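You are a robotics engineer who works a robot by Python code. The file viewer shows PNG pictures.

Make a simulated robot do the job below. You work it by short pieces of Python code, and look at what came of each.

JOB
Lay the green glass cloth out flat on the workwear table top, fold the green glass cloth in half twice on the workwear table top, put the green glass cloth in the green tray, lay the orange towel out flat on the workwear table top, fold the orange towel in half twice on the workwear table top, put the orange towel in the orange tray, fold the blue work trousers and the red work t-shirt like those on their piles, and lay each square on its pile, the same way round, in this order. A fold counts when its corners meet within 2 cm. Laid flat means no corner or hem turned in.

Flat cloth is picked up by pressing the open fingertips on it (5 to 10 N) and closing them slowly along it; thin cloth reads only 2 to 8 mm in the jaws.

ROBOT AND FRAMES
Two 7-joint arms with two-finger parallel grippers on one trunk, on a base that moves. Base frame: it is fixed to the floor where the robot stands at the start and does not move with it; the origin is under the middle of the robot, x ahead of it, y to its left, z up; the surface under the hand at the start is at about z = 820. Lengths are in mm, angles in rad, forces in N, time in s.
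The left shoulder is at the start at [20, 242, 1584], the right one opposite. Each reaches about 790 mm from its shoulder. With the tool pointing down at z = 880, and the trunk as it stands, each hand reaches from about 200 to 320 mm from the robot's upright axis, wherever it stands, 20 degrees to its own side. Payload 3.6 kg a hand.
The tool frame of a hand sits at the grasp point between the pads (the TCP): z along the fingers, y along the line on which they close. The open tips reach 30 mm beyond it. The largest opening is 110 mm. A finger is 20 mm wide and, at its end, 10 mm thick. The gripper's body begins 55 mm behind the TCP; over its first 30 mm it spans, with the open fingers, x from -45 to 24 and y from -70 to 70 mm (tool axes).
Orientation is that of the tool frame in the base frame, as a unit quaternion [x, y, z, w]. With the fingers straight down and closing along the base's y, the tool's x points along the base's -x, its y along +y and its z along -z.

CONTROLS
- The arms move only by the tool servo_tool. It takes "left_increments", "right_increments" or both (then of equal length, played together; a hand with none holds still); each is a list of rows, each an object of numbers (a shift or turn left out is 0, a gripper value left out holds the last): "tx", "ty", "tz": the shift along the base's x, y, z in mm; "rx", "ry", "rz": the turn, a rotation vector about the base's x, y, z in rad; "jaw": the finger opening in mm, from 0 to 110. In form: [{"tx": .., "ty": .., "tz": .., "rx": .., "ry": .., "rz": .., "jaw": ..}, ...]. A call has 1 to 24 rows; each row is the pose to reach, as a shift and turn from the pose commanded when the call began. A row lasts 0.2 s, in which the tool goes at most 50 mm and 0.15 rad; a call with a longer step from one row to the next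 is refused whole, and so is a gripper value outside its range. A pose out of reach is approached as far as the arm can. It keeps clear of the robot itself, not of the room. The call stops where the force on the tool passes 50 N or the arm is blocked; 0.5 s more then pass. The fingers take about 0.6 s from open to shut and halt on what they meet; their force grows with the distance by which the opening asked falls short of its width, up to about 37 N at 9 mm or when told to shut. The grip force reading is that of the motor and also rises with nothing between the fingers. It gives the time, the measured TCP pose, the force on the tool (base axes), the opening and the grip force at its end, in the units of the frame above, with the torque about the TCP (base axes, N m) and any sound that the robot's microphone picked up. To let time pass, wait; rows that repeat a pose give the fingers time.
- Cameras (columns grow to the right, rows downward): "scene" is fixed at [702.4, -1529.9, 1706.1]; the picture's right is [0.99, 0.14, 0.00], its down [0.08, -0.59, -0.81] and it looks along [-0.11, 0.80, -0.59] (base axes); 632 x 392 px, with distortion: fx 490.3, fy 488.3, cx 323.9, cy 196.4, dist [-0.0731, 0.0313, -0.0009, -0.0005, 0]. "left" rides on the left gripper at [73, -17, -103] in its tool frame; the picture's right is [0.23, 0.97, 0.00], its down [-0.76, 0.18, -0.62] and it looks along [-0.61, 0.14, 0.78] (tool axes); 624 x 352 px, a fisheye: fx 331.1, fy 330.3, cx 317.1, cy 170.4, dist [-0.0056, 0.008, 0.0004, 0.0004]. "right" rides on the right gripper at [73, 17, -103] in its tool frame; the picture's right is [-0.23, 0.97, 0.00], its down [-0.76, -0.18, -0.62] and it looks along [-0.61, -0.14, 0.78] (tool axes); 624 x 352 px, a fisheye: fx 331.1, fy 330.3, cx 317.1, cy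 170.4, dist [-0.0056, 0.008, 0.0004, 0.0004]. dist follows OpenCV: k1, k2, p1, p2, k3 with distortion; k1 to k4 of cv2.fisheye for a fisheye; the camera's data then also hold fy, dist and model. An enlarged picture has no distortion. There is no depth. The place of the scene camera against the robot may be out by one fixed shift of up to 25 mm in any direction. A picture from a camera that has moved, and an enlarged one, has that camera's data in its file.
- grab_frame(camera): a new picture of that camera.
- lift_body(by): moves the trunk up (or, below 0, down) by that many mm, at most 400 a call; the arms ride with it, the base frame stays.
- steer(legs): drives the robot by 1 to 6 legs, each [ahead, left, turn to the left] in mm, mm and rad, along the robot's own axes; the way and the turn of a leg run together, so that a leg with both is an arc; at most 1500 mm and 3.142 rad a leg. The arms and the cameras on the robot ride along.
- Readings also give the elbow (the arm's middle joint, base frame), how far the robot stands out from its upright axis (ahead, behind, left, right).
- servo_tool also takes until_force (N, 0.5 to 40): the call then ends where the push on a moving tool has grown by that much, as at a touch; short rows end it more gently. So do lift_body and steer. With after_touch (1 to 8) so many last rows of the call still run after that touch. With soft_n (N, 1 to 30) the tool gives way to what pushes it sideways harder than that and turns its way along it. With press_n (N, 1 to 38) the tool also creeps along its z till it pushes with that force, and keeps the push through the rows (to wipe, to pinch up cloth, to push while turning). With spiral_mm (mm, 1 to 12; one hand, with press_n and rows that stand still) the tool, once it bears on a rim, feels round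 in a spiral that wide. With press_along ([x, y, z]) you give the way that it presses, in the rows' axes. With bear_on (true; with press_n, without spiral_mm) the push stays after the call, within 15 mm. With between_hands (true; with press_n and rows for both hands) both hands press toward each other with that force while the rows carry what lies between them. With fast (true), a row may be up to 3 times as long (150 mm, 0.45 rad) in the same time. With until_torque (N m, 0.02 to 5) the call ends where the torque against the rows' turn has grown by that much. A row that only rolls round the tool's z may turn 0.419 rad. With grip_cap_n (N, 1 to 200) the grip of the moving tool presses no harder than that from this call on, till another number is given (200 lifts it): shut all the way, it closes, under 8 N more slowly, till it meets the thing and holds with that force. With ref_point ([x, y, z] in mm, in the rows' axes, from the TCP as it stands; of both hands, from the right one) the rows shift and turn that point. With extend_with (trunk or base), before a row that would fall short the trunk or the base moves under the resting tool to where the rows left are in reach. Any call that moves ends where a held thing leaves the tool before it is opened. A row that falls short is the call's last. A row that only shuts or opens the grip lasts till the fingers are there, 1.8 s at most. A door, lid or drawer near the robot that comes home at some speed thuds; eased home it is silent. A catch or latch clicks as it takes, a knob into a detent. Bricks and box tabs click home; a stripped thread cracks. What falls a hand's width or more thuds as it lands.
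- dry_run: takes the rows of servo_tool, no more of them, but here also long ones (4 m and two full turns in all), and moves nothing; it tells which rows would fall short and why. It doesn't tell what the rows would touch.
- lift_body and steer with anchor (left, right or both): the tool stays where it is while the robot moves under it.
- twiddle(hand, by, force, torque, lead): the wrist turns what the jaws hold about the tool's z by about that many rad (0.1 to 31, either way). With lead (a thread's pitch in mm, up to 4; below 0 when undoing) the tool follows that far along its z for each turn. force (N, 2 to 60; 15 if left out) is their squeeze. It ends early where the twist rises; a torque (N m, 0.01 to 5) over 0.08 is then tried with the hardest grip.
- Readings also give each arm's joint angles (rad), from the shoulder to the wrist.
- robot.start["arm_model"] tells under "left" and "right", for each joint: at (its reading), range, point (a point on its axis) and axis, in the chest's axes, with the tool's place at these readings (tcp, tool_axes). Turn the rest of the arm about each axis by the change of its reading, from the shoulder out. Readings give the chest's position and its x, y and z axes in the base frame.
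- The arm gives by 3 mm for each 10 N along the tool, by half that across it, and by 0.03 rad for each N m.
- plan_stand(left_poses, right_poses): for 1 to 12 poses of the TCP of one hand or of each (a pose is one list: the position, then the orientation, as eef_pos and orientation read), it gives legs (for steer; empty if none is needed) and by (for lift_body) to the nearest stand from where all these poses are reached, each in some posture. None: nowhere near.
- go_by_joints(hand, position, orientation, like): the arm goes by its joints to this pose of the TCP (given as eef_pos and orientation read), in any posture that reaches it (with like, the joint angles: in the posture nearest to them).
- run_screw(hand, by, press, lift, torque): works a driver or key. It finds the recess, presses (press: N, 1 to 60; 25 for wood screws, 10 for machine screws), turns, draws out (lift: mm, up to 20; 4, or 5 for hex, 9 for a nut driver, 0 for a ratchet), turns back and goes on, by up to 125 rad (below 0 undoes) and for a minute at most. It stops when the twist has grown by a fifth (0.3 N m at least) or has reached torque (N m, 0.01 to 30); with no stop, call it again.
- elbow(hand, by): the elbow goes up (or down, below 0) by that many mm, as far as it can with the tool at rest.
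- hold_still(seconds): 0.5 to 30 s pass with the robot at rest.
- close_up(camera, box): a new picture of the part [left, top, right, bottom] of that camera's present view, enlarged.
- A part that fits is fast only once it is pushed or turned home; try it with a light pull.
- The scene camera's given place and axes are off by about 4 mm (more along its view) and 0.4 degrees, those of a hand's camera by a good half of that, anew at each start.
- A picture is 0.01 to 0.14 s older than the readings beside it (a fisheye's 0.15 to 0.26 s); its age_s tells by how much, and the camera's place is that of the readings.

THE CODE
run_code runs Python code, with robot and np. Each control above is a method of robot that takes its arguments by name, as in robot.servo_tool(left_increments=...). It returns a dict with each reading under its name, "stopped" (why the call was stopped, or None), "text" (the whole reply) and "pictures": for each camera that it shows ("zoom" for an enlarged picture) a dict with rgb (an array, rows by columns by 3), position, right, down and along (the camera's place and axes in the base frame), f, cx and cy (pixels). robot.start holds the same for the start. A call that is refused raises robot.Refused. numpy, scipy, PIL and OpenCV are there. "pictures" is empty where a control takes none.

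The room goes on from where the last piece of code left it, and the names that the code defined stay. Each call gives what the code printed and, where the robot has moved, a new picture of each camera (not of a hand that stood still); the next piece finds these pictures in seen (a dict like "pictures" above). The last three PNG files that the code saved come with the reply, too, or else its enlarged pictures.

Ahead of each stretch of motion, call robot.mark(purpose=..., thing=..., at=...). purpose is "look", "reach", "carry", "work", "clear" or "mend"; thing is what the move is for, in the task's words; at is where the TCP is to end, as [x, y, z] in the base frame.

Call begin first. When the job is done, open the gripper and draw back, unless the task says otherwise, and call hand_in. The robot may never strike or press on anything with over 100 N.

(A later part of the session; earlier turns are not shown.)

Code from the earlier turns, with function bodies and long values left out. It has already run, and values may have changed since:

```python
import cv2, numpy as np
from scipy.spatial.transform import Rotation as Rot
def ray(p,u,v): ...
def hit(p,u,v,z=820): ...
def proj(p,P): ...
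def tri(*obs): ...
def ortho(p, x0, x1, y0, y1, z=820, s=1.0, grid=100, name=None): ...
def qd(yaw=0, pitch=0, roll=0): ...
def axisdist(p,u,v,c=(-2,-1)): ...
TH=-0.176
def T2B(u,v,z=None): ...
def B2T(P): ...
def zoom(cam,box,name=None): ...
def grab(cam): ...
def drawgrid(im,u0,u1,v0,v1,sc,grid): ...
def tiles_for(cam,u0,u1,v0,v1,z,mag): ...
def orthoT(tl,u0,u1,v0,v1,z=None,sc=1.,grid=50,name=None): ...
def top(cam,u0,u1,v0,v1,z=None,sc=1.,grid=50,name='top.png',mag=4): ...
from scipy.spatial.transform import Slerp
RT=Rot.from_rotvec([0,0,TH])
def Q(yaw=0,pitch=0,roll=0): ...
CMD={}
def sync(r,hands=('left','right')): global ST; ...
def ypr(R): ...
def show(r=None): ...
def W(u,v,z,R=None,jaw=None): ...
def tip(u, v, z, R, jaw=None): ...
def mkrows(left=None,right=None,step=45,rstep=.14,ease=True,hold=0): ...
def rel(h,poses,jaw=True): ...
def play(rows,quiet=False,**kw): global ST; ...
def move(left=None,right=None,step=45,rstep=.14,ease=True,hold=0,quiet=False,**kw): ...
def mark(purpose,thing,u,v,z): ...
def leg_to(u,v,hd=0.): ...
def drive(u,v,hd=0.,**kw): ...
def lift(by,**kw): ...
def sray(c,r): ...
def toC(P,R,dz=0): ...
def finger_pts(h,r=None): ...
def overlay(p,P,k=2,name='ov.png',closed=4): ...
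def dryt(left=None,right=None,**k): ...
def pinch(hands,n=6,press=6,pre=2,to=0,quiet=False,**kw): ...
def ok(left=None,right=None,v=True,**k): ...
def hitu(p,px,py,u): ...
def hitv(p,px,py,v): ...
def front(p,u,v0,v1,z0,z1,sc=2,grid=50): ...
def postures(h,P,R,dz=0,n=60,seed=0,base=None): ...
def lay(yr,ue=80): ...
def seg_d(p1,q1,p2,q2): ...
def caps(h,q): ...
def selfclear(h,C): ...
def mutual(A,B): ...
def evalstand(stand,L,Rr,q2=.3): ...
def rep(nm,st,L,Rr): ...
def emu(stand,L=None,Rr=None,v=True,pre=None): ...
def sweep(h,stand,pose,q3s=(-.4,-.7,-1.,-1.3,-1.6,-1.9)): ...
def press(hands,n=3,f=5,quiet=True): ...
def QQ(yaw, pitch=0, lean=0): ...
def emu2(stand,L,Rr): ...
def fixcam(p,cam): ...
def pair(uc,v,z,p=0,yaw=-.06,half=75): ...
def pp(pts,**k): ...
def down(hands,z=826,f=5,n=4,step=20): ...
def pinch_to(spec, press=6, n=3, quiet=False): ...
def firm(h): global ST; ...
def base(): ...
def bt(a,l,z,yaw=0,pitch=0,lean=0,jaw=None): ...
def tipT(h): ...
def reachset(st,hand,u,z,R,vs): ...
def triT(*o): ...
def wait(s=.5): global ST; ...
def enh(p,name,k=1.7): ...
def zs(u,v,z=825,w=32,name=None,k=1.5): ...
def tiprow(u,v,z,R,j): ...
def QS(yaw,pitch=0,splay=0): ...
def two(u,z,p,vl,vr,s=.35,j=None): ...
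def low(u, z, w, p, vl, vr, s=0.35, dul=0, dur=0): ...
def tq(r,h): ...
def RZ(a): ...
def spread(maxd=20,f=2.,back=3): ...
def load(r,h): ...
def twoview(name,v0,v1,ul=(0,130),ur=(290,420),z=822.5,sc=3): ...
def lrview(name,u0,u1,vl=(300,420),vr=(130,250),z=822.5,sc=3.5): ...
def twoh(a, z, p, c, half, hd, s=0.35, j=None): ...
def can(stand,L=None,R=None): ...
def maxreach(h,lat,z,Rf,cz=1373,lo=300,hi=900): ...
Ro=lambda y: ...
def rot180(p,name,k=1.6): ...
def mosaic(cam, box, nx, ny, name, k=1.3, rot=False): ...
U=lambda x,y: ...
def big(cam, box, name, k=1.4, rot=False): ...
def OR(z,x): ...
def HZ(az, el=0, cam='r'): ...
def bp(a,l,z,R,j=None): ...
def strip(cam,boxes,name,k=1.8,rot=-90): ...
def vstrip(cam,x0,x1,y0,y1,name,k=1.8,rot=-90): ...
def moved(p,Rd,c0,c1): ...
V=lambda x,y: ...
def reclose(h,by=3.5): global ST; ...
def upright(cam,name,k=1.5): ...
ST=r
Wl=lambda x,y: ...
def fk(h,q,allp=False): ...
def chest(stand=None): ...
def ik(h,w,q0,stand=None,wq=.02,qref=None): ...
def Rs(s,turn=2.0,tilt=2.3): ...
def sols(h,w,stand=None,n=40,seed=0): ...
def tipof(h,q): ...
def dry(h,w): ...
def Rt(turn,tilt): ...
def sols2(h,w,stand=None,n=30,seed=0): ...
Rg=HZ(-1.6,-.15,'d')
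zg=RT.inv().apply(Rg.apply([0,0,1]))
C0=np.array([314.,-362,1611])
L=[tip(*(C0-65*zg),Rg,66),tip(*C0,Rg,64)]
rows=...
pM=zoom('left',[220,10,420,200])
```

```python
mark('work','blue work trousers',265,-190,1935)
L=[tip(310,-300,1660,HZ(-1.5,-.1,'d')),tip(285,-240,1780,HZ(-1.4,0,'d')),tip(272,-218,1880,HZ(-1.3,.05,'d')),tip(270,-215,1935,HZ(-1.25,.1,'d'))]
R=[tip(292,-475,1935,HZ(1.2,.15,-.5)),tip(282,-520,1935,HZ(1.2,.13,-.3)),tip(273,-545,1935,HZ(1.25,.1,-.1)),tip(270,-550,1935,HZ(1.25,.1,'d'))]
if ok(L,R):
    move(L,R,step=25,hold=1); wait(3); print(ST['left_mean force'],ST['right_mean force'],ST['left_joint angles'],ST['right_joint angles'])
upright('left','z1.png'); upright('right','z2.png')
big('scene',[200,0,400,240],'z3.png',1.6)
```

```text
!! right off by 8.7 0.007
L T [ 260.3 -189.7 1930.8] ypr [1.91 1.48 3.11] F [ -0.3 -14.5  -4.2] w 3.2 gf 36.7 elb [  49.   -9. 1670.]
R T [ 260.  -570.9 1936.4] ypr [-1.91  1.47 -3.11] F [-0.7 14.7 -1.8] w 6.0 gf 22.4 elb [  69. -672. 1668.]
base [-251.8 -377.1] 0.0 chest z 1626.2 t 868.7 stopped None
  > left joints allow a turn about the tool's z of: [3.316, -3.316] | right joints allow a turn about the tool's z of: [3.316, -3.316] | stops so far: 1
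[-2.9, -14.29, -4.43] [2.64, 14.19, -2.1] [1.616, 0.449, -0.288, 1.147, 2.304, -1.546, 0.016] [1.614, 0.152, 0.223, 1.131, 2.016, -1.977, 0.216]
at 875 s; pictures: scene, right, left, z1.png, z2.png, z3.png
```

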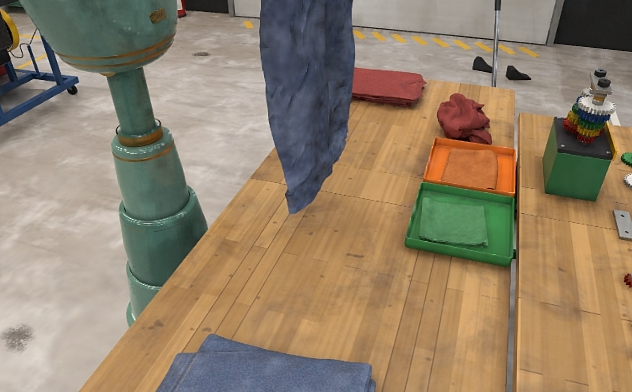

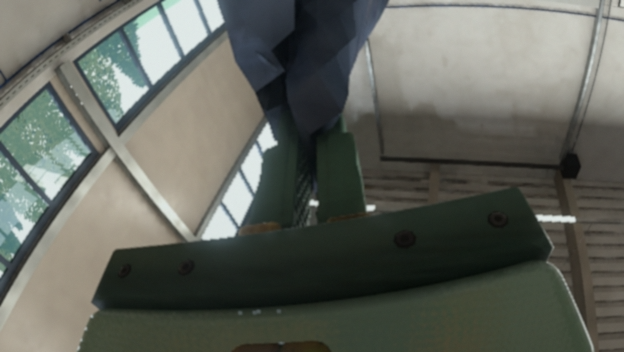

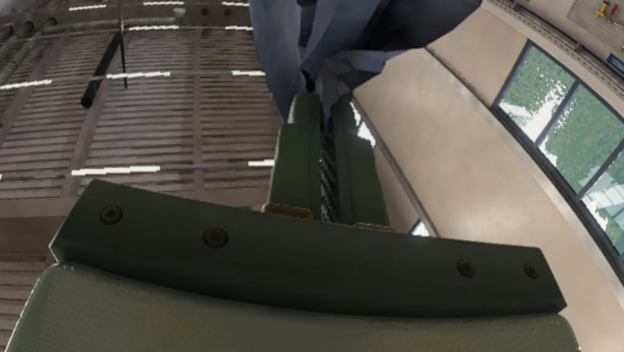

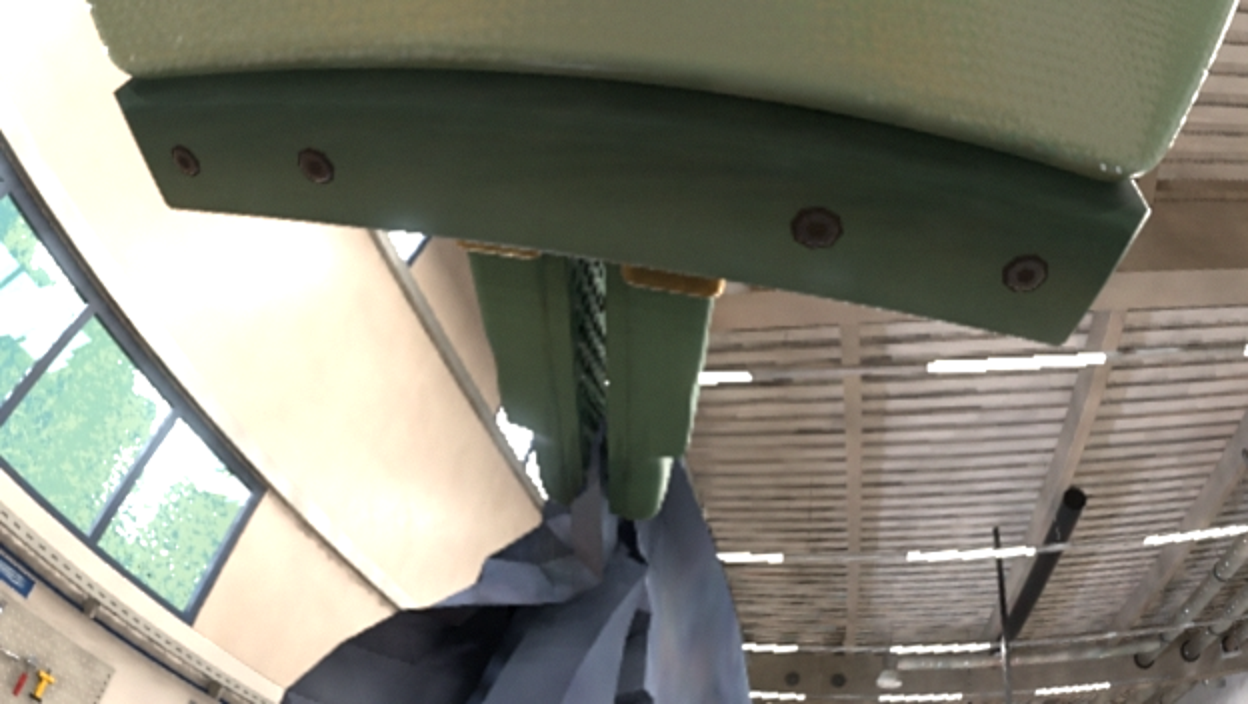

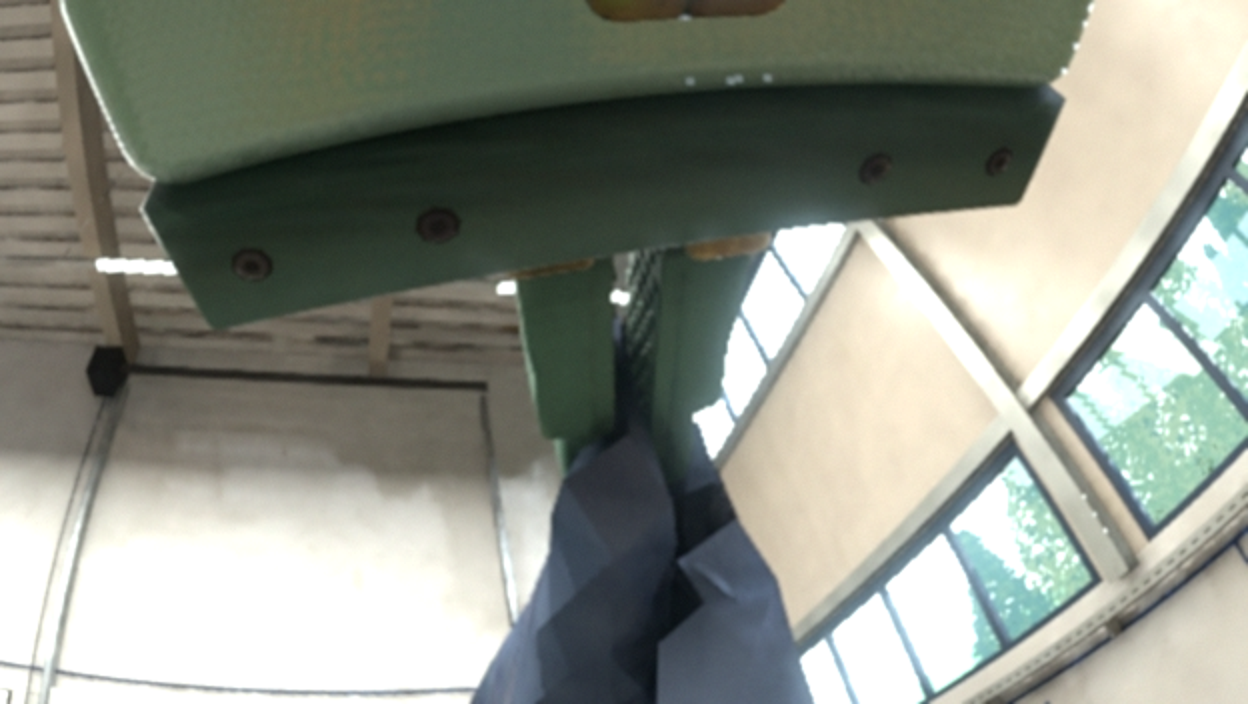

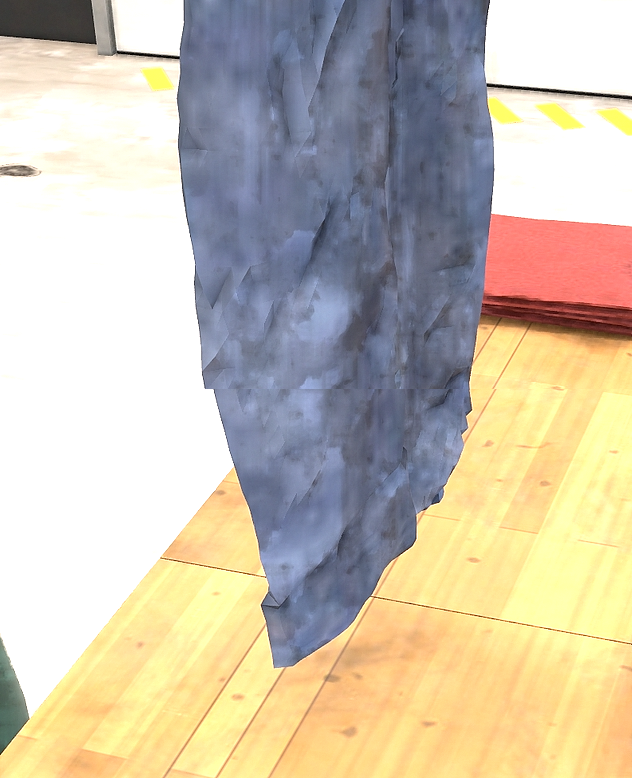

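```python
L=[tip(275,-222,1935,HZ(-1.15,-.1,-.2)),tip(285,-222,1935,HZ(-.8,-.2,-.9)),tip(290,-220,1935,HZ(-.5,-.15,'l'))]
R=[tip(275,-537,1935,HZ(1.15,-.1,.2)),tip(285,-537,1935,HZ(.8,-.2,.9)),tip(290,-538,1935,HZ(.5,-.15,'r'))]
if ok(L,R):
    move(L,R,step=25,rstep=.13,hold=1); print(ST['left_joint angles'],ST['right_joint angles'])
    wait(1); print(ST['left_mean force'],ST['right_mean force'])
    upright('left','z1.png'); upright('right','z2.png')
```

```text
L T [ 263.1 -207.6 1938.6] ypr [-2.09  0.01  1.42] F [-0.1 -9.2 -2.8] w 3.5 gf 36.7 elb [  42.   -9. 1706.]
R T [ 262.5 -553.  1937.9] ypr [ 2.08  0.01 -1.43] F [-0.2  9.8 -3. ] w 6.1 gf 23.4 elb [  72. -663. 1679.]
base [-251.8 -377.1] 0.0 chest z 1626.4 t 882.5 stopped None
  > left joints allow a turn about the tool's z of: [2.269, -3.665] | right joints allow a turn about the tool's z of: [4.189, -2.269] | stops so far: 1
[1.759, 0.464, -0.513, 1.51, 1.552, -1.703, -0.726] [1.641, 0.145, -0.08, 1.524, 1.377, -2.08, -0.785]
[-1.71, -9.18, -3.57] [1.51, 9.25, -2.9]
at 885 s; pictures: scene, right, left, z1.png, z2.png
```

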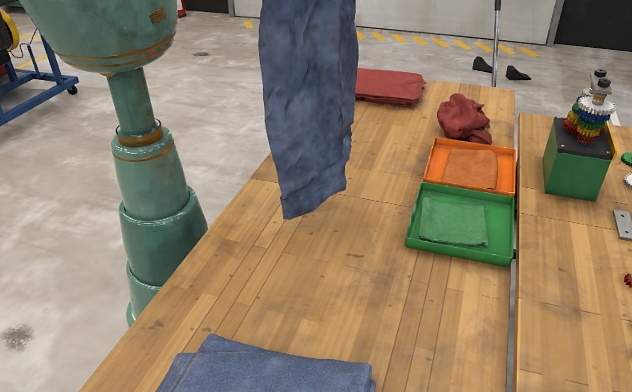

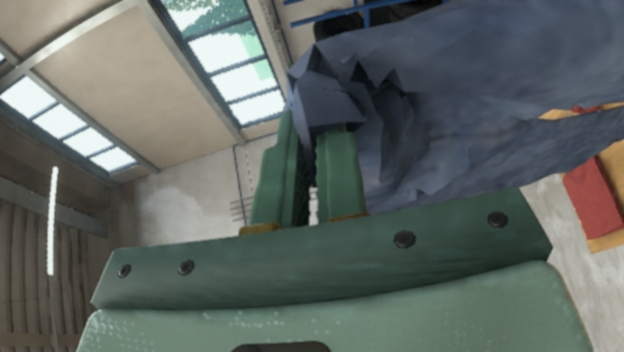

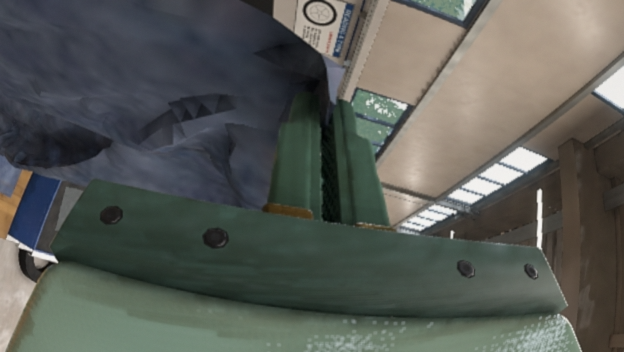

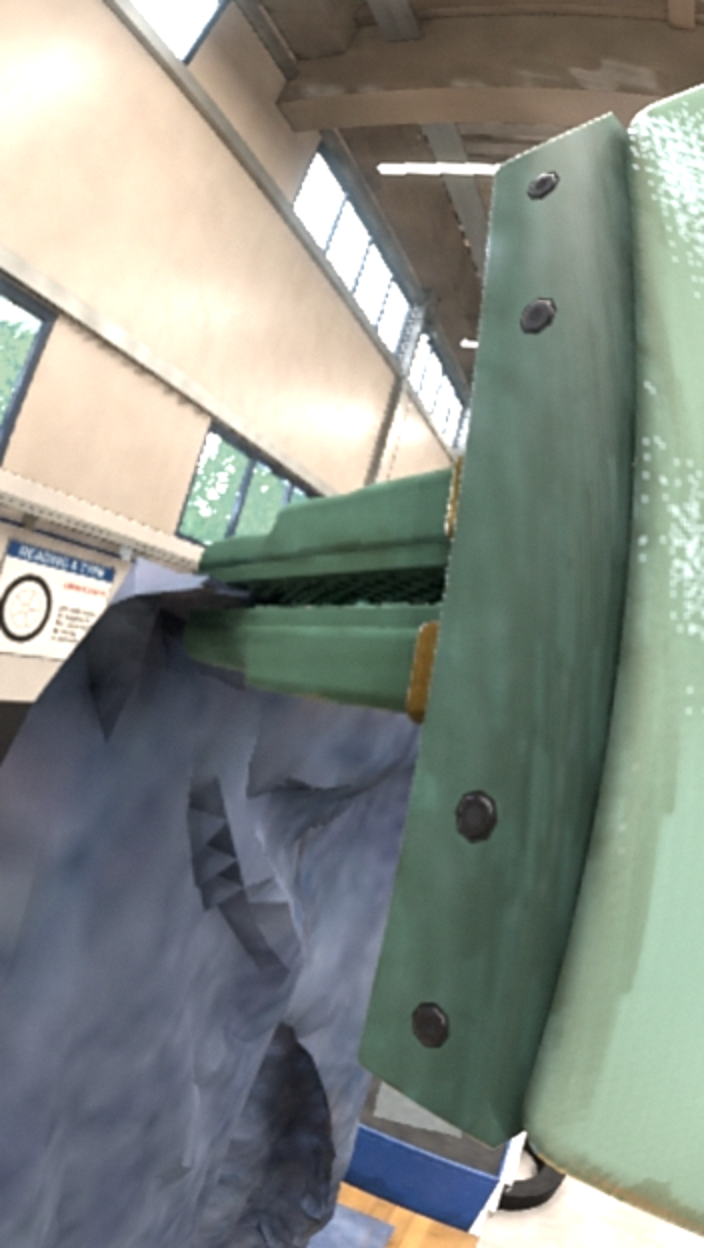

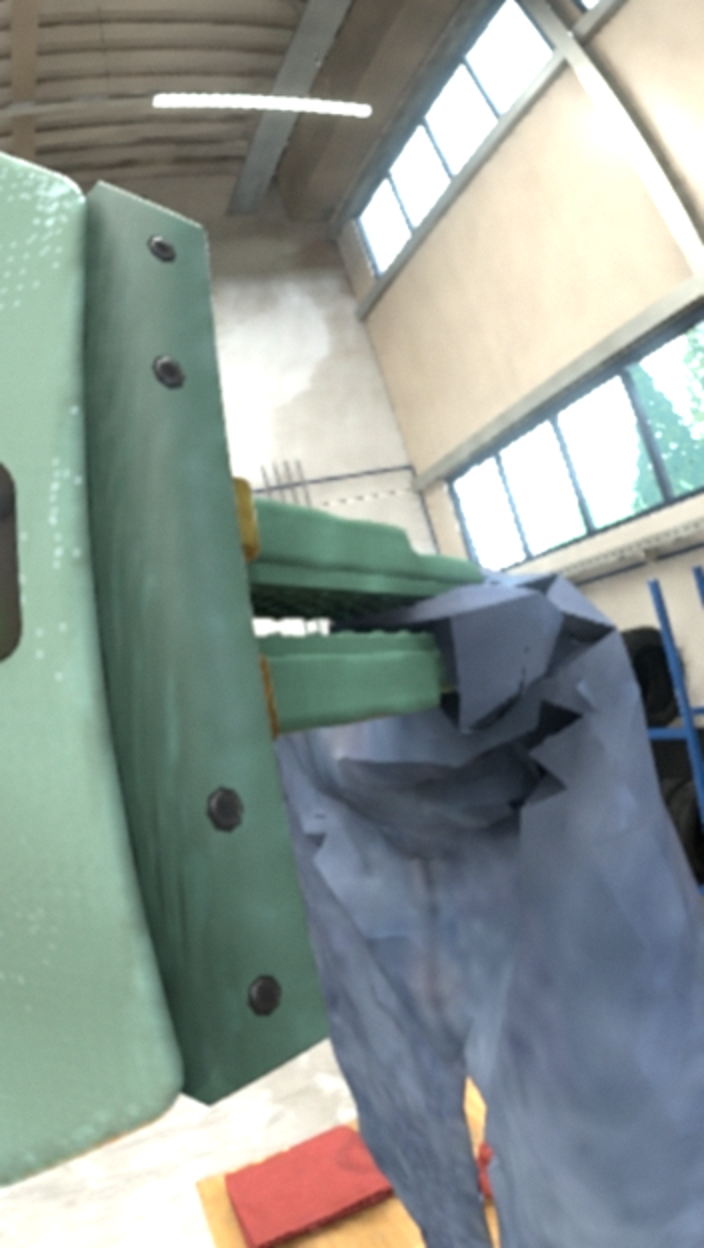

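```python
move([tip(290,-225,1935,HZ(-.5,-.15,'l'))],[tip(290,-533,1935,HZ(.5,-.15,'r'))],step=5,hold=1,quiet=True); wait(.5); print(ST['left_mean force'],ST['right_mean force'],np.linalg.norm(tipT('left')-tipT('right')))
strip('right',[[280,20,460,200],[400,20,624,230]],'z2.png',2.2,-90)
strip('left',[[170,40,350,220],[0,20,210,230]],'z1.png',2.6,90);
```

```text
[-0.49, -3.07, -2.92] [0.54, 3.28, -2.96] 312.8929445294747
at 891 s; pictures: scene, z2.png, z1.png
```

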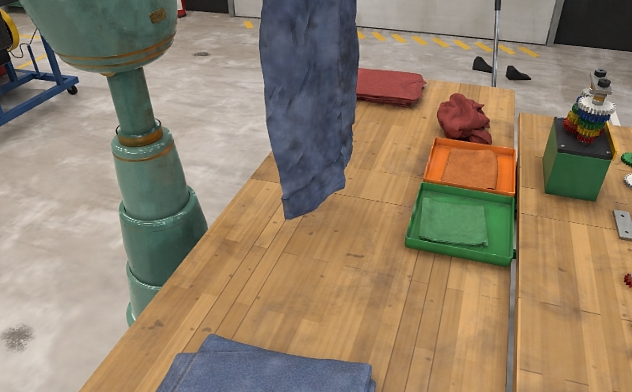

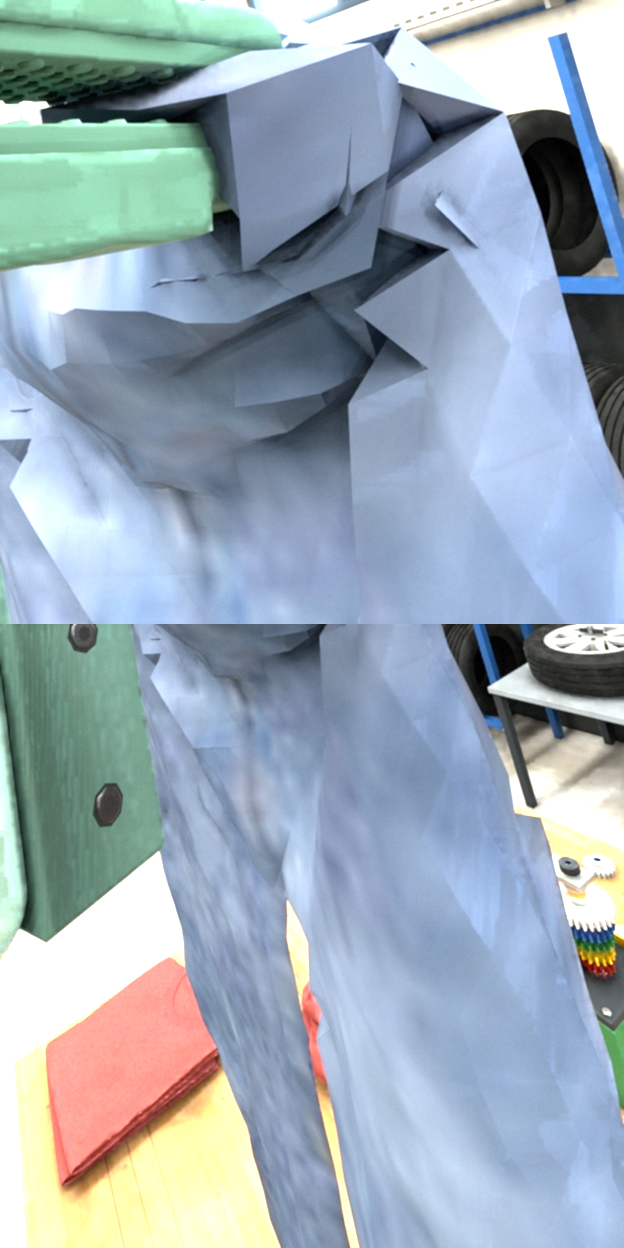

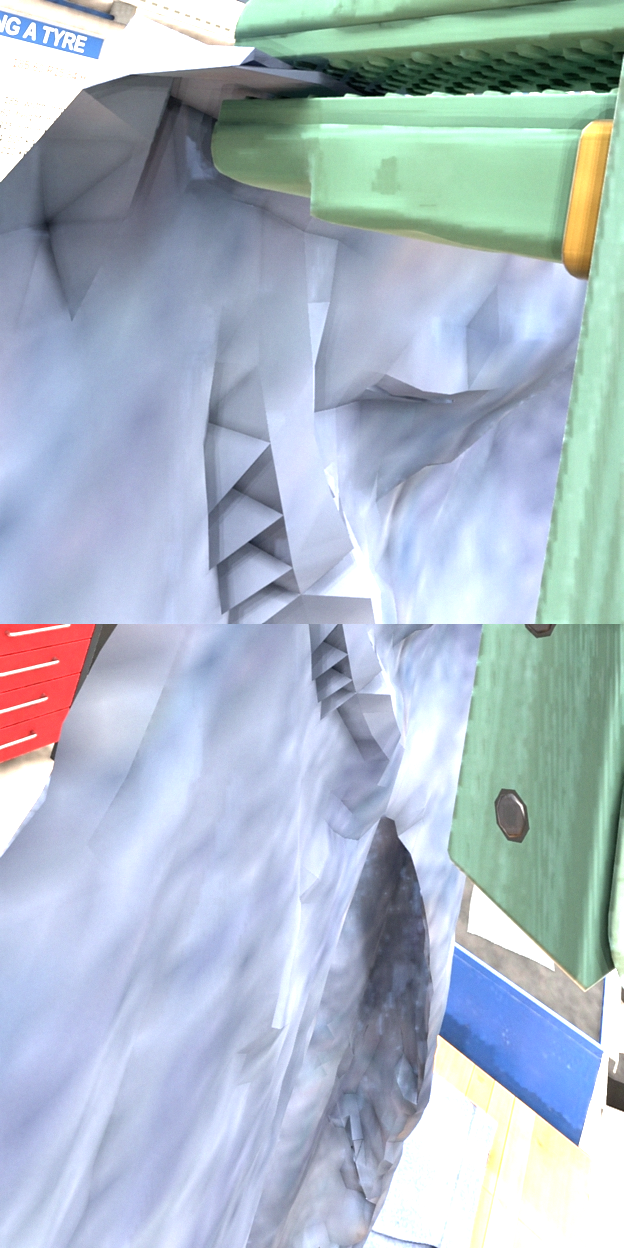

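```python
def wl(uc,v,z,pitch,half=156,s=.35,j=None):
    # waist line along u; fingers point to +v by pitch; cameras outside
    Rz=Rot.from_rotvec([0,0,np.pi/2])
    return tip(uc-half,v,z,Rz*QS(-1.57,pitch,-s),j),tip(uc+half,v,z,Rz*QS(1.57,pitch,s),j)
hd=.95
for st,P in[((-140,-50,hd,1626),[(330,1935,1.45),(335,1860,1.4),(260,1790,1.35),(200,1730,1.3)]),
            ((-140,-300,hd,1376),[(-50,1480,1.3),(-50,1400,1.2)]),
            ((-140,-550,hd,1376),[(-300,1400,1.2),(-290,1250,.9),(-300,1130,.7)]),
            ((-140,-830,hd,1376),[(-560,1100,.65),(-620,980,.45),(-680,880,.25),(-715,835,.1)])]:
    for p_ in P:
        a=wl(250,*p_); c=can(st,[a[0]],None),can(st,None,[a[1]]); 
        ql,e1,e2=ik('left',a[0],ST['left_joint angles'],st); qr,f1,f2=ik('right',a[1],ST['right_joint angles'],st)
        print(st[1],p_,c,ql.round(1),round(e1),qr.round(1),round(f1))
```

```text
-50 (330, 1935, 1.45) (True, False) [ 2.4  0.1 -1.4  1.5  1.8 -2.4  0.7] 0 [ 2.1  0.3  0.1  0.2  1.6 -1.7 -1.9] 4
-50 (335, 1860, 1.4) (True, True) [ 2.5  0.2 -1.6  1.7  1.9 -2.3  0.9] 0 [ 1.7  0.2  0.2  0.7  1.6 -2.  -1.6] 0
-50 (260, 1790, 1.35) (True, True) [ 2.7 -0.  -1.8  1.9  2.1 -2.1  1.2] 0 [ 1.4  0.3  0.3  1.3  2.  -2.3 -1.2] 0
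-50 (200, 1730, 1.3) (True, True) [ 2.9 -0.2 -1.8  1.9  2.2 -1.9  1.3] 0 [ 1.1  0.5  0.3  1.5  2.2 -2.3 -1.1] 0
-300 (-50, 1480, 1.3) (True, True) [ 2.9 -0.2 -1.8  1.9  2.2 -1.9  1.3] 0 [ 1.1  0.5  0.3  1.5  2.2 -2.3 -1.1] 0
-300 (-50, 1400, 1.2) (True, True) [ 2.8 -0.3 -1.8  2.   2.2 -1.8  1.5] 0 [ 1.   0.5  0.3  1.6  2.2 -2.3 -1.1] 0
-550 (-300, 1400, 1.2) (True, True) [ 2.8 -0.3 -1.8  2.   2.2 -1.8  1.5] 0 [ 1.   0.5  0.3  1.6  2.2 -2.3 -1.1] 0
-550 (-290, 1250, 0.9) (False, True) [ 2.3 -0.3 -1.9  2.1  1.9 -1.8  1.8] 0 [ 0.7  0.5  0.2  1.6  2.1 -2.4 -1.2] 0
-550 (-300, 1130, 0.7) (False, True) [ 1.7 -0.2 -2.   2.1  1.7 -2.1  1.9] 0 [ 0.6  0.4  0.2  1.5  1.9 -2.4 -1.3] 0
-830 (-560, 1100, 0.65) (False, True) [ 0.2 -0.2 -1.   2.1  0.4 -2.5  0.6] 0 [ 0.7  0.3  0.2  1.3  1.8 -2.3 -1.4] 0
-830 (-620, 980, 0.45) (False, True) [ 0.3 -0.  -1.2  1.9  0.5 -2.2  0.9] 0 [ 0.5  0.3  0.2  1.2  1.6 -2.2 -1.7] 0
-830 (-680, 880, 0.25) (False, True) [ 0.2 -0.  -1.3  1.6  0.4 -1.7  0.9] 0 [ 0.4  0.4  0.   1.   1.4 -2.  -1.9] 0
-830 (-715, 835, 0.1) (False, True) [ 0.2 -0.  -1.3  1.5  0.4 -1.5  0.8] 0 [ 0.5  0.4 -0.1  0.8  1.3 -1.9 -1.9] 0
at 891 s; pictures: scene
```

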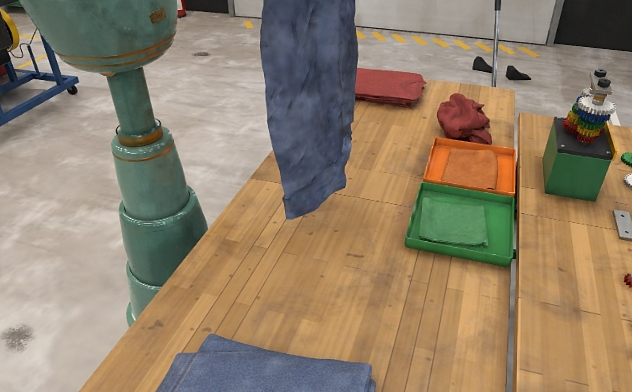

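```python
def wl(uc,v,z,pitch,half=156,sl=.35,sr=.35,j=None):
    Rz=Rot.from_rotvec([0,0,np.pi/2])
    return tip(uc-half,v,z,Rz*QS(-1.57,pitch,-sl),j),tip(uc+half,v,z,Rz*QS(1.57,pitch,sr),j)
def torel(stand,w):
    bu,bv,hd,cz=stand; A=Rot.from_rotvec([0,0,TH+hd]); c0=T2B(bu,bv,cz)
    b=ST['robot x, y, heading']; A1=Rot.from_rotvec([0,0,b[2]]); c1=np.array([b[0],b[1],ST['chest position'][2]]); D=A1*A.inv()
    return (D.apply(w[0]-c0)+c1,D*w[1],w[2])
for hd in(.7,.85,1.0):
  for sl,sr in((.8,.35),(.8,.7),(1.0,.6)):
    st=(-140,0,hd,1626); P=[(330,1900,1.45,1),(300,1750,1.35,1),(320,1550,1.1,1),(300,1350,.75,.9),(230,1200,.4,.7),(160,1085,.15,.5)]
    W_=[wl(250,dv,z,p,sl=sl*k,sr=sr*k) for dv,z,p,k in P]
    print(hd,sl,sr,dry('left',[torel(st,a) for a,b in W_])[1][:120],'|',dry('right',[torel(st,b) for a,b in W_])[1][:120])
```

```text
0.7 0.8 0.35 left hand would fall short: row 10, 11, 12, 13, 14, 15, 16, 17, 18, 19, 20, 21, 22, 23, 24 (row 10: joint 4 at its end ( | right hand would fall short: row 6, 24 (row 6: the arm is stretched; short by 17.0 mm and 0.087 rad; the last pose is in
0.7 0.8 0.7 left hand would fall short: row 10, 11, 12, 13, 14, 15, 16, 17, 18, 19, 20, 21, 22, 23, 24 (row 10: joint 4 at its end ( | right hand would fall short: row 5, 6, 7, 8, 9, 10, 11, 12, 13, 14, 15, 16, 17, 18, 19, 20, 21, 22, 23, 24 (row 5: the a
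0.7 1.0 0.6 left hand would fall short: row 9, 10, 11, 12, 13, 14, 15, 16, 17, 18, 19, 20, 21, 22, 23, 24 (row 9: joint 4 at its end | right hand would fall short: row 5, 6, 7, 8, 9, 17, 18, 19, 20, 21, 22, 23, 24 (row 5: the arm is stretched; short by 14
0.85 0.8 0.35 left hand would fall short: row 15, 16, 17, 18, 19, 20, 21, 22, 23, 24 (row 15: the arm would meet the robot's body; sho | every row is in reach
0.85 0.8 0.7 left hand would fall short: row 15, 16, 17, 18, 19, 20, 21, 22, 23, 24 (row 15: the arm would meet the robot's body; sho | right hand would fall short: row 6, 7, 8, 23, 24 (row 6: the arm is stretched; short by 13.0 mm and 0.14 rad; the last p
0.85 1.0 0.6 left hand would fall short: row 10, 11, 12, 13, 14, 15, 16, 17, 18, 19, 20, 21, 22, 23, 24 (row 10: joint 4 at its end ( | right hand would fall short: row 6, 7 (row 6: the arm is stretched; short by 10.0 mm and 0.105 rad; another posture of t
1.0 0.8 0.35 left hand would fall short: row 15, 16, 17, 18, 19, 20, 21, 22, 23, 24 (row 15: the arm would meet the robot's body; sho | every row is in reach
1.0 0.8 0.7 left hand would fall short: row 15, 16, 17, 18, 19, 20, 21, 22, 23, 24 (row 15: the arm would meet the robot's body; sho | right hand would fall short: row 6 (row 6: the arm is stretched; short by 13.0 mm and 0.122 rad; another posture of the 
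1.0 1.0 0.6 every row is in reach | every row is in reach
at 891 s; pictures: scene
```

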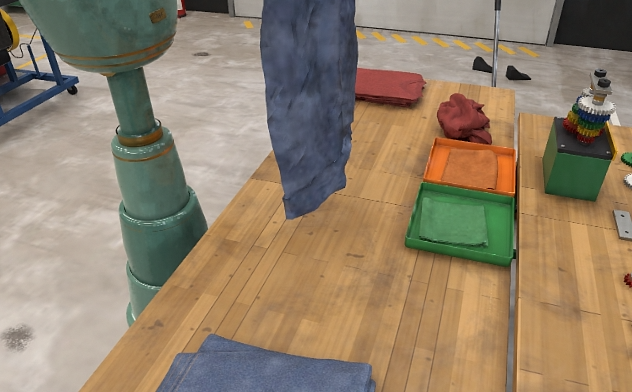

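```python
p=grab('scene'); print([hitv(p,287,219,v).round() for v in(-480,-560,-620)],[hitv(p,346,190,v).round() for v in(-420,-500,-580)])
for hd in(1.0,1.1,1.2):
  for sl,sr,dm in((1.0,.6,260),(1.0,.5,290),(.85,.5,290)):
    st=(-140,0,hd,1626); P=[(380,1890,1.45,1),(370,1840,1.42,1),(dm,1710,1.3,1),(dm,1460,.95,.95),(dm,1290,.6,.85),(200,1170,.35,.7),(150,1085,.15,.5)]
    W_=[wl(250,dv,z,p,half=154,sl=sl*k,sr=sr*k) for dv,z,p,k in P]
    print(hd,sl,sr,dm,dry('left',[torel(st,a) for a,b in W_])[1][:150],'|',dry('right',[torel(st,b) for a,b in W_])[1][:120])
```

```text
[array([ 243., -480.,  913.]), array([ 278., -560.,  983.]), array([ 304., -620., 1036.])] [array([ 381., -420.,  995.]), array([ 402., -500., 1054.]), array([ 424., -580., 1113.])]
1.0 1.0 0.6 260 left hand would fall short: row 13, 14, 15, 16, 17, 18, 19, 20, 21, 22, 23, 24 (row 13: the arm would meet the robot's body; short by 88.0 mm and 0.12 | right hand would fall short: row 5, 6 (row 5: the arm is stretched; short by 9.0 mm and 0.07 rad; another posture of the
1.0 1.0 0.5 290 left hand would fall short: row 13, 14, 15, 16, 17, 18, 19, 20, 21, 22, 23, 24 (row 13: the arm would meet the robot's body; short by 10.0 mm and 0.01 | every row is in reach
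1.0 0.85 0.5 290 left hand would fall short: row 13, 14, 15, 16, 17, 18, 19, 20, 21, 22, 23, 24 (row 13: the arm would meet the robot's body; short by 64.0 mm and 0.10 | every row is in reach
1.1 1.0 0.6 260 left hand would fall short: row 13, 14, 15, 16, 17, 18, 19, 20, 21, 22, 23, 24 (row 13: the arm would meet the robot's body; short by 78.0 mm and 0.12 | every row is in reach
1.1 1.0 0.5 290 left hand would fall short: row 13, 14, 15, 16, 17, 18, 19, 20, 21, 22, 23, 24 (row 13: the arm would meet the robot's body; short by 11.0 mm and 0.01 | every row is in reach
1.1 0.85 0.5 290 left hand would fall short: row 13, 14, 15, 16, 17, 18, 19, 20, 21, 22, 23, 24 (row 13: the arm would meet the robot's body; short by 56.0 mm and 0.08 | every row is in reach
1.2 1.0 0.6 260 left hand would fall short: row 13, 14, 15, 16, 17, 18, 19, 20, 21, 22, 23, 24 (row 13: the arm would meet the robot's body; short by 22.0 mm and 0.03 | every row is in reach
1.2 1.0 0.5 290 left hand would fall short: row 14, 15, 16, 17, 18, 19, 20, 21, 22, 23, 24 (row 14: the arm would meet the robot's body; short by 21.0 mm and 0.035 ra | every row is in reach
1.2 0.85 0.5 290 left hand would fall short: row 14, 15, 16, 17, 18, 19, 20, 21, 22, 23, 24 (row 14: the arm would meet the robot's body; short by 45.0 mm and 0.07 rad | every row is in reach
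at 891 s; pictures: scene
```

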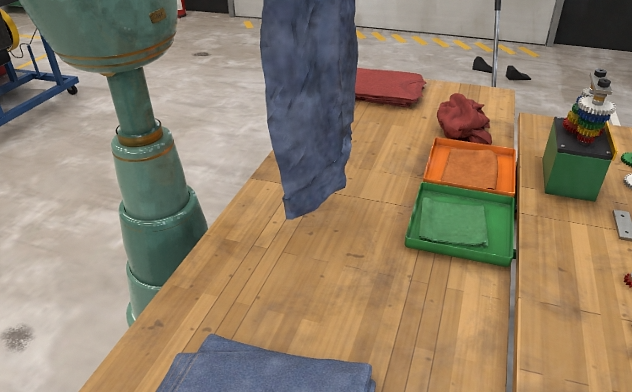

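```python
for hd,bu in((1.1,-140),(1.2,-140),(1.2,-160)):
  for sl,sr,dm in((1.0,.5,320),(1.0,.5,350)):
    st=(bu,0,hd,1626); P=[(410,1850,1.45,1),(405,1800,1.42,1),(300,1680,1.3,1),(dm,1460,.9,.95),(dm,1290,.6,.85),(240,1170,.35,.7),(170,1085,.15,.5)]
    W_=[wl(250,dv,z,p,half=154,sl=sl*k,sr=sr*k) for dv,z,p,k in P]
    print(hd,bu,dm,dry('left',[torel(st,a) for a,b in W_])[1][:150],'|',dry('right',[torel(st,b) for a,b in W_])[1][:120])
```

```text
1.1 -140 320 every row is in reach | every row is in reach
1.1 -140 350 every row is in reach | every row is in reach
1.2 -140 320 every row is in reach | every row is in reach
1.2 -140 350 every row is in reach | every row is in reach
1.2 -160 320 every row is in reach | every row is in reach
1.2 -160 350 every row is in reach | every row is in reach
at 891 s; pictures: scene
```

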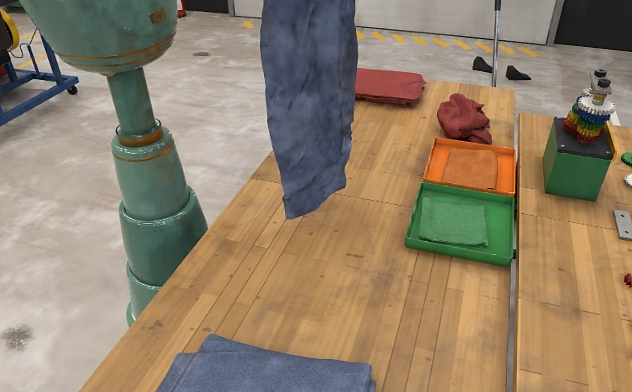

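```python
HD=1.15; st=(-148,-85,HD,1626)
a=wl(250,-85+400,1875,1.45,half=154,sl=1.0,sr=.5); aL,aR=torel(st,a[0]),torel(st,a[1])
def pairpath(aL,aR,n=4):
    # keep the tips' distance while the line between them turns
    f=lambda w:w[0]+w[1].apply([0,0,30]); l0,r0=f(CMD['left']),f(CMD['right']); l1,r1=f(aL),f(aR); L=[];R=[]
    sl=Slerp([0,1],Rot.concatenate([CMD['left'][1],aL[1]])); sr=Slerp([0,1],Rot.concatenate([CMD['right'][1],aR[1]]))
    for s in np.linspace(0,1,n+1)[1:]:
        l,r=l0+(l1-l0)*s,r0+(r1-r0)*s; d=np.linalg.norm(l0-r0)*(1-s)+np.linalg.norm(l1-r1)*s; m=(l+r)/2; e=(l-r)/np.linalg.norm(l-r)
        L.append((m+e*d/2-sl(s).apply([0,0,30]),sl(s),None)); R.append((m-e*d/2-sr(s).apply([0,0,30]),sr(s),None))
    return L,R
L,R=pairpath(aL,aR)
mark('carry','blue work trousers',96,290,1878)
if ok(L,R):
    move(L,R,step=25,rstep=.08)
    drive(*st[:3]); wait(4); print(tipT('left'),tipT('right'),ST['left_mean force'],ST['right_mean force'])
    p=zoom('scene',[280,0,450,105]); enh(p,'z1.png',1.6)
```

```text
L T [ 187.9 -420.5 1878. ] ypr [-2.15  0.1   1.5 ] F [ 3.3 -5.1 -4.7] w 3.5 gf 36.8 elb [  72. -113. 1689.]
R T [ 320.7 -745.6 1877.1] ypr [ 2.5   0.07 -1.47] F [-2.5  5.  -2.3] w 5.8 gf 23.4 elb [  35. -756. 1710.]
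base [-251.8 -377.1] 0.0 chest z 1626.3 t 893.7 stopped None
  > left joints allow a turn about the tool's z of: [3.142, -3.491] | right joints allow a turn about the tool's z of: [4.712, -1.396] | stops so far: 1
L T [  67.   303.6 1875.6] ypr [-1.   0.1  1.5] F [ 6.  -0.9 -3.5] w 3.5 gf 37.1 elb [-259.  323. 1686.]
R T [ 418.4  291.3 1877. ] ypr [-2.64  0.06 -1.47] F [-6.2 -0.1 -3.4] w 5.8 gf 23.5 elb [ 312.   28. 1711.]
base [-147.6  -85. ] 1.151 chest z 1626.0 t 898.3 stopped None
  > stops so far: 1
[  96.1   318.88 1873.7 ] [ 405.24  316.12 1874.37] [3.92, -0.24, -3.27] [-3.85, 0.26, -3.22]
at 903 s; pictures: scene, right, left, z1.png
```

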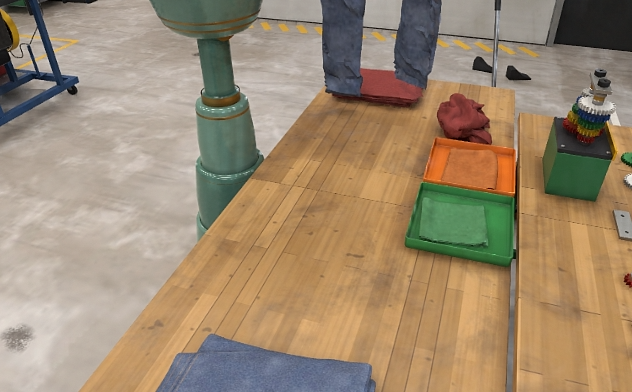

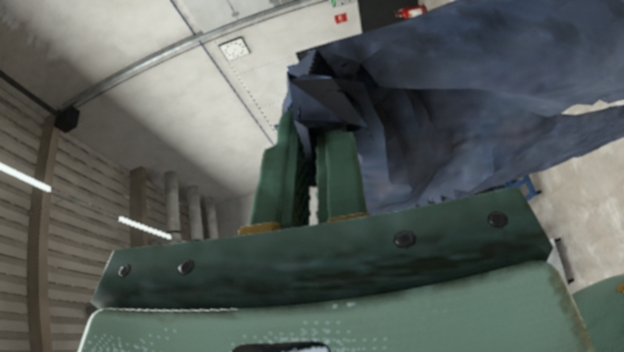

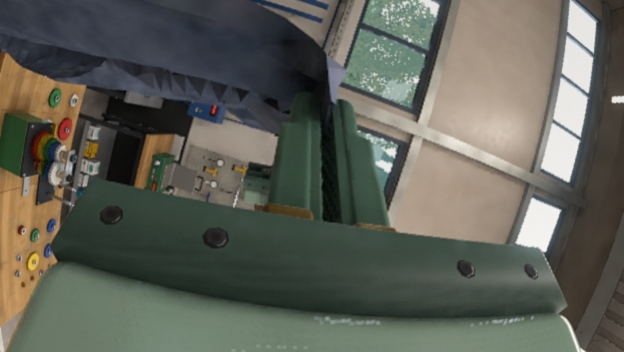

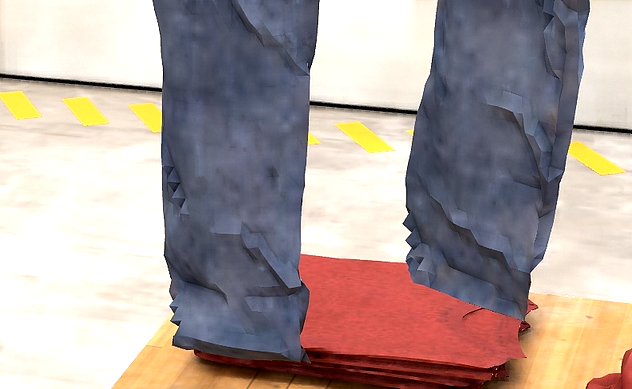

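```python
print([hitv(p,x,y,320).round() for x,y in((172,346),(310,362),(412,280),(527,318))])
def at(dv,dz,p,k):
    b=base(); return wl(250,b[1]+dv,ST['chest position'][2]+dz,p,half=154,sl=1.0*k,sr=.5*k)
def go2(P,**kw):
    L=[a for a,b in P]; R=[b for a,b in P]
    if ok(L,R): return move(L,R,**kw)
    raise Exception('not in reach')
```

```text
[array([ 78., 320., 883.]), array([234., 320., 885.]), array([337., 320., 989.]), array([456., 320., 963.])]
at 903 s; pictures: none, as the robot has not moved
```

```python
def at(dv,dz,p,k,off=70,phi=0.):
    # off: how much further down the seam the right hand holds; phi: the cloth's slope at the hands, 0 hanging, 1.57 level
    b=base(); v=b[1]+dv; z=ST['chest position'][2]+dz; half=np.sqrt(307**2-off**2)/2
    l=wl(250,v,z,p,half=half,sl=1.0*k,sr=.5*k)[0]; r=wl(250,v+off*np.sin(phi),z-off*np.cos(phi),p,half=half,sl=1.0*k,sr=.5*k)[1]
    return l,r
mark('work','blue work trousers',96,-740,865)
go2([at(410,215,1.44,1,off=40),at(400,175,1.42,1),at(350,115,1.36,1),at(300,55,1.3,1)],step=25)
p=zoom('scene',[280,20,450,125]); enh(p,'z1.png',1.6)
```

```text
L T [  77.5  199.2 1686.5] ypr [-0.98  0.23  1.42] F [ 3.1  0.1 -3.7] w 3.5 gf 37.0 elb [-221.  308. 1566.]
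R T [ 415.3  189.4 1621.9] ypr [-2.66  0.13 -1.34] F [-3.2  0.2 -1. ] w 5.8 gf 22.4 elb [ 317.  -51. 1459.]
base [-147.6  -85.1] 1.151 chest z 1627.5 t 906.8 stopped None
  > left joints allow a turn about the tool's z of: [4.712, -1.571] | right joints allow a turn about the tool's z of: [5.236, -2.094] | stops so far: 1
at 907 s; pictures: scene, right, left, z1.png
```

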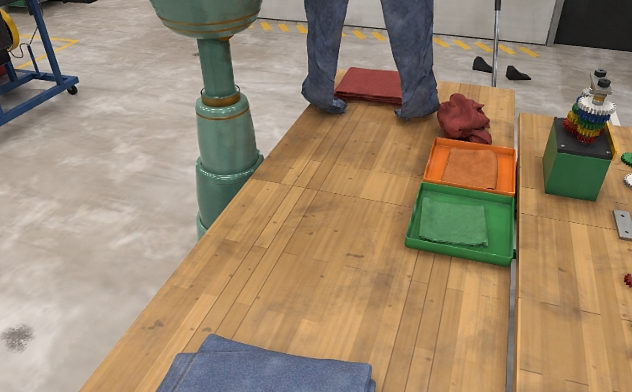

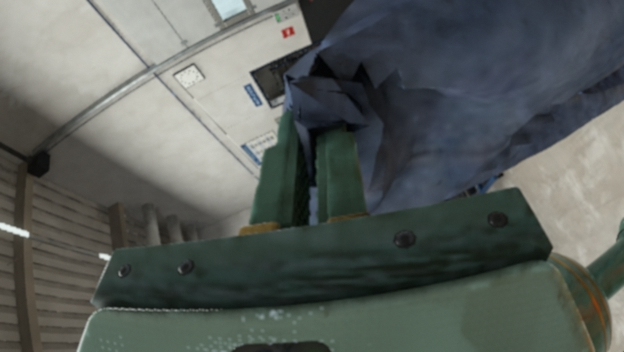

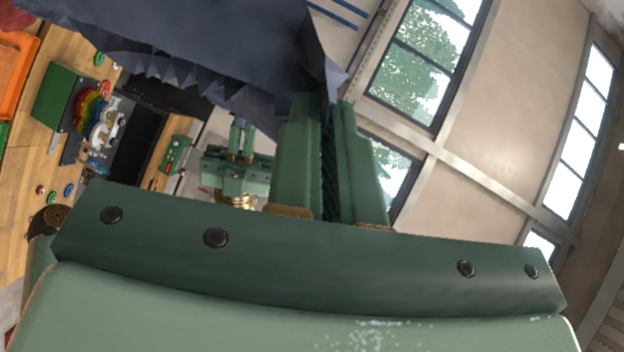

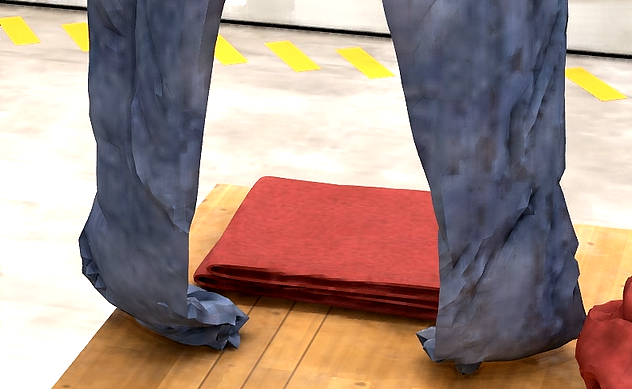

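```python
def back(d):
    b=base(); r=robot.steer(legs=[leg_to(-148,b[1]-d,HD)]); sync(r); return r
back(220); r=robot.lift_body(by=-170.); sync(r)
back(230); show()
zs(250,50,900,230,'z1.png',1.4);
```

```text
L T [  77.8 -253.8 1514.6] ypr [-0.97  0.23  1.41] F [ 1.6 -0.1 -4. ] w 3.5 gf 37.1 elb [-198. -170. 1354.]
R T [ 413.3 -263.  1452.6] ypr [-2.65  0.12 -1.34] F [-1.8  0.2 -1.3] w 5.9 gf 22.5 elb [ 360. -592. 1313.]
base [-152.5 -541.6] 1.159 chest z 1454.9 t 919.4 stopped None
  > stops so far: 1
at 920 s; pictures: scene, right, left, z1.png
```

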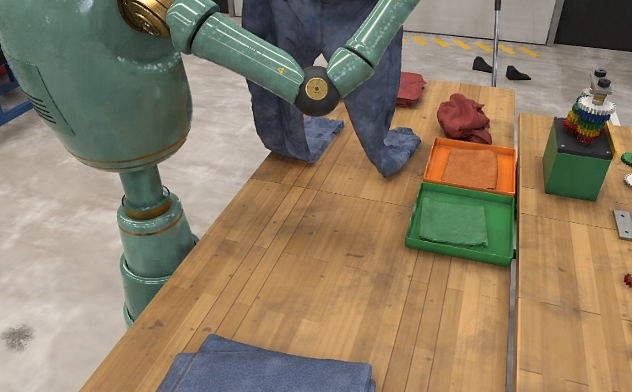

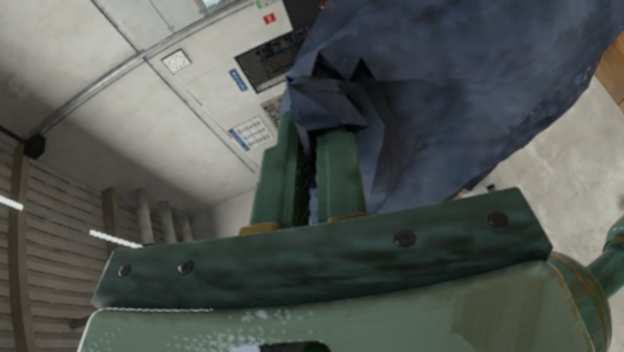

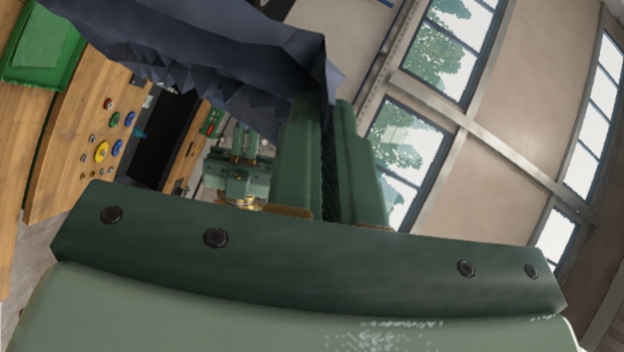

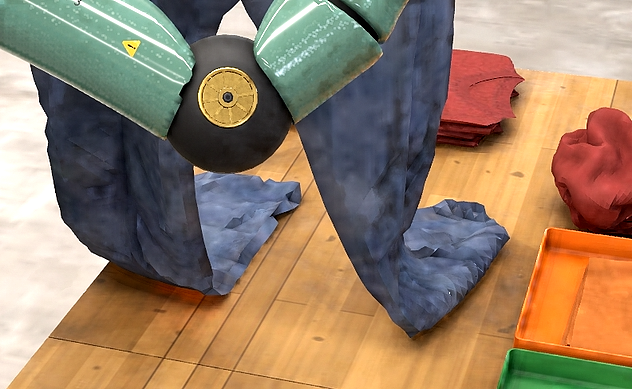

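```python
go2([at(325,-50,1.1,1,phi=.15),at(325,-165,.9,.95,phi=.25)],step=35,quiet=True)
back(200); r=robot.lift_body(by=-80.); sync(r)
go2([at(325,-290,.65,.87,phi=.5)],step=35,quiet=True)
back(125); show()
zs(250,-250,880,330,'z1.png',1.4);
```

```text
L T [  76.  -543.  1100.4] ypr [-0.61  0.65  0.87] F [ 3.9  0.5 -2.8] w 3.5 gf 37.1 elb [-337. -622. 1084.]
R T [ 411.5 -513.5 1047.1] ypr [-2.86  0.35 -0.7 ] F [-4.   0.3 -0.4] w 5.9 gf 22.0 elb [ 327. -857. 1189.]
base [-145.  -857.9] 1.152 chest z 1376.5 t 933.2 stopped None
  > stops so far: 1
at 934 s; pictures: scene, right, left, z1.png
```

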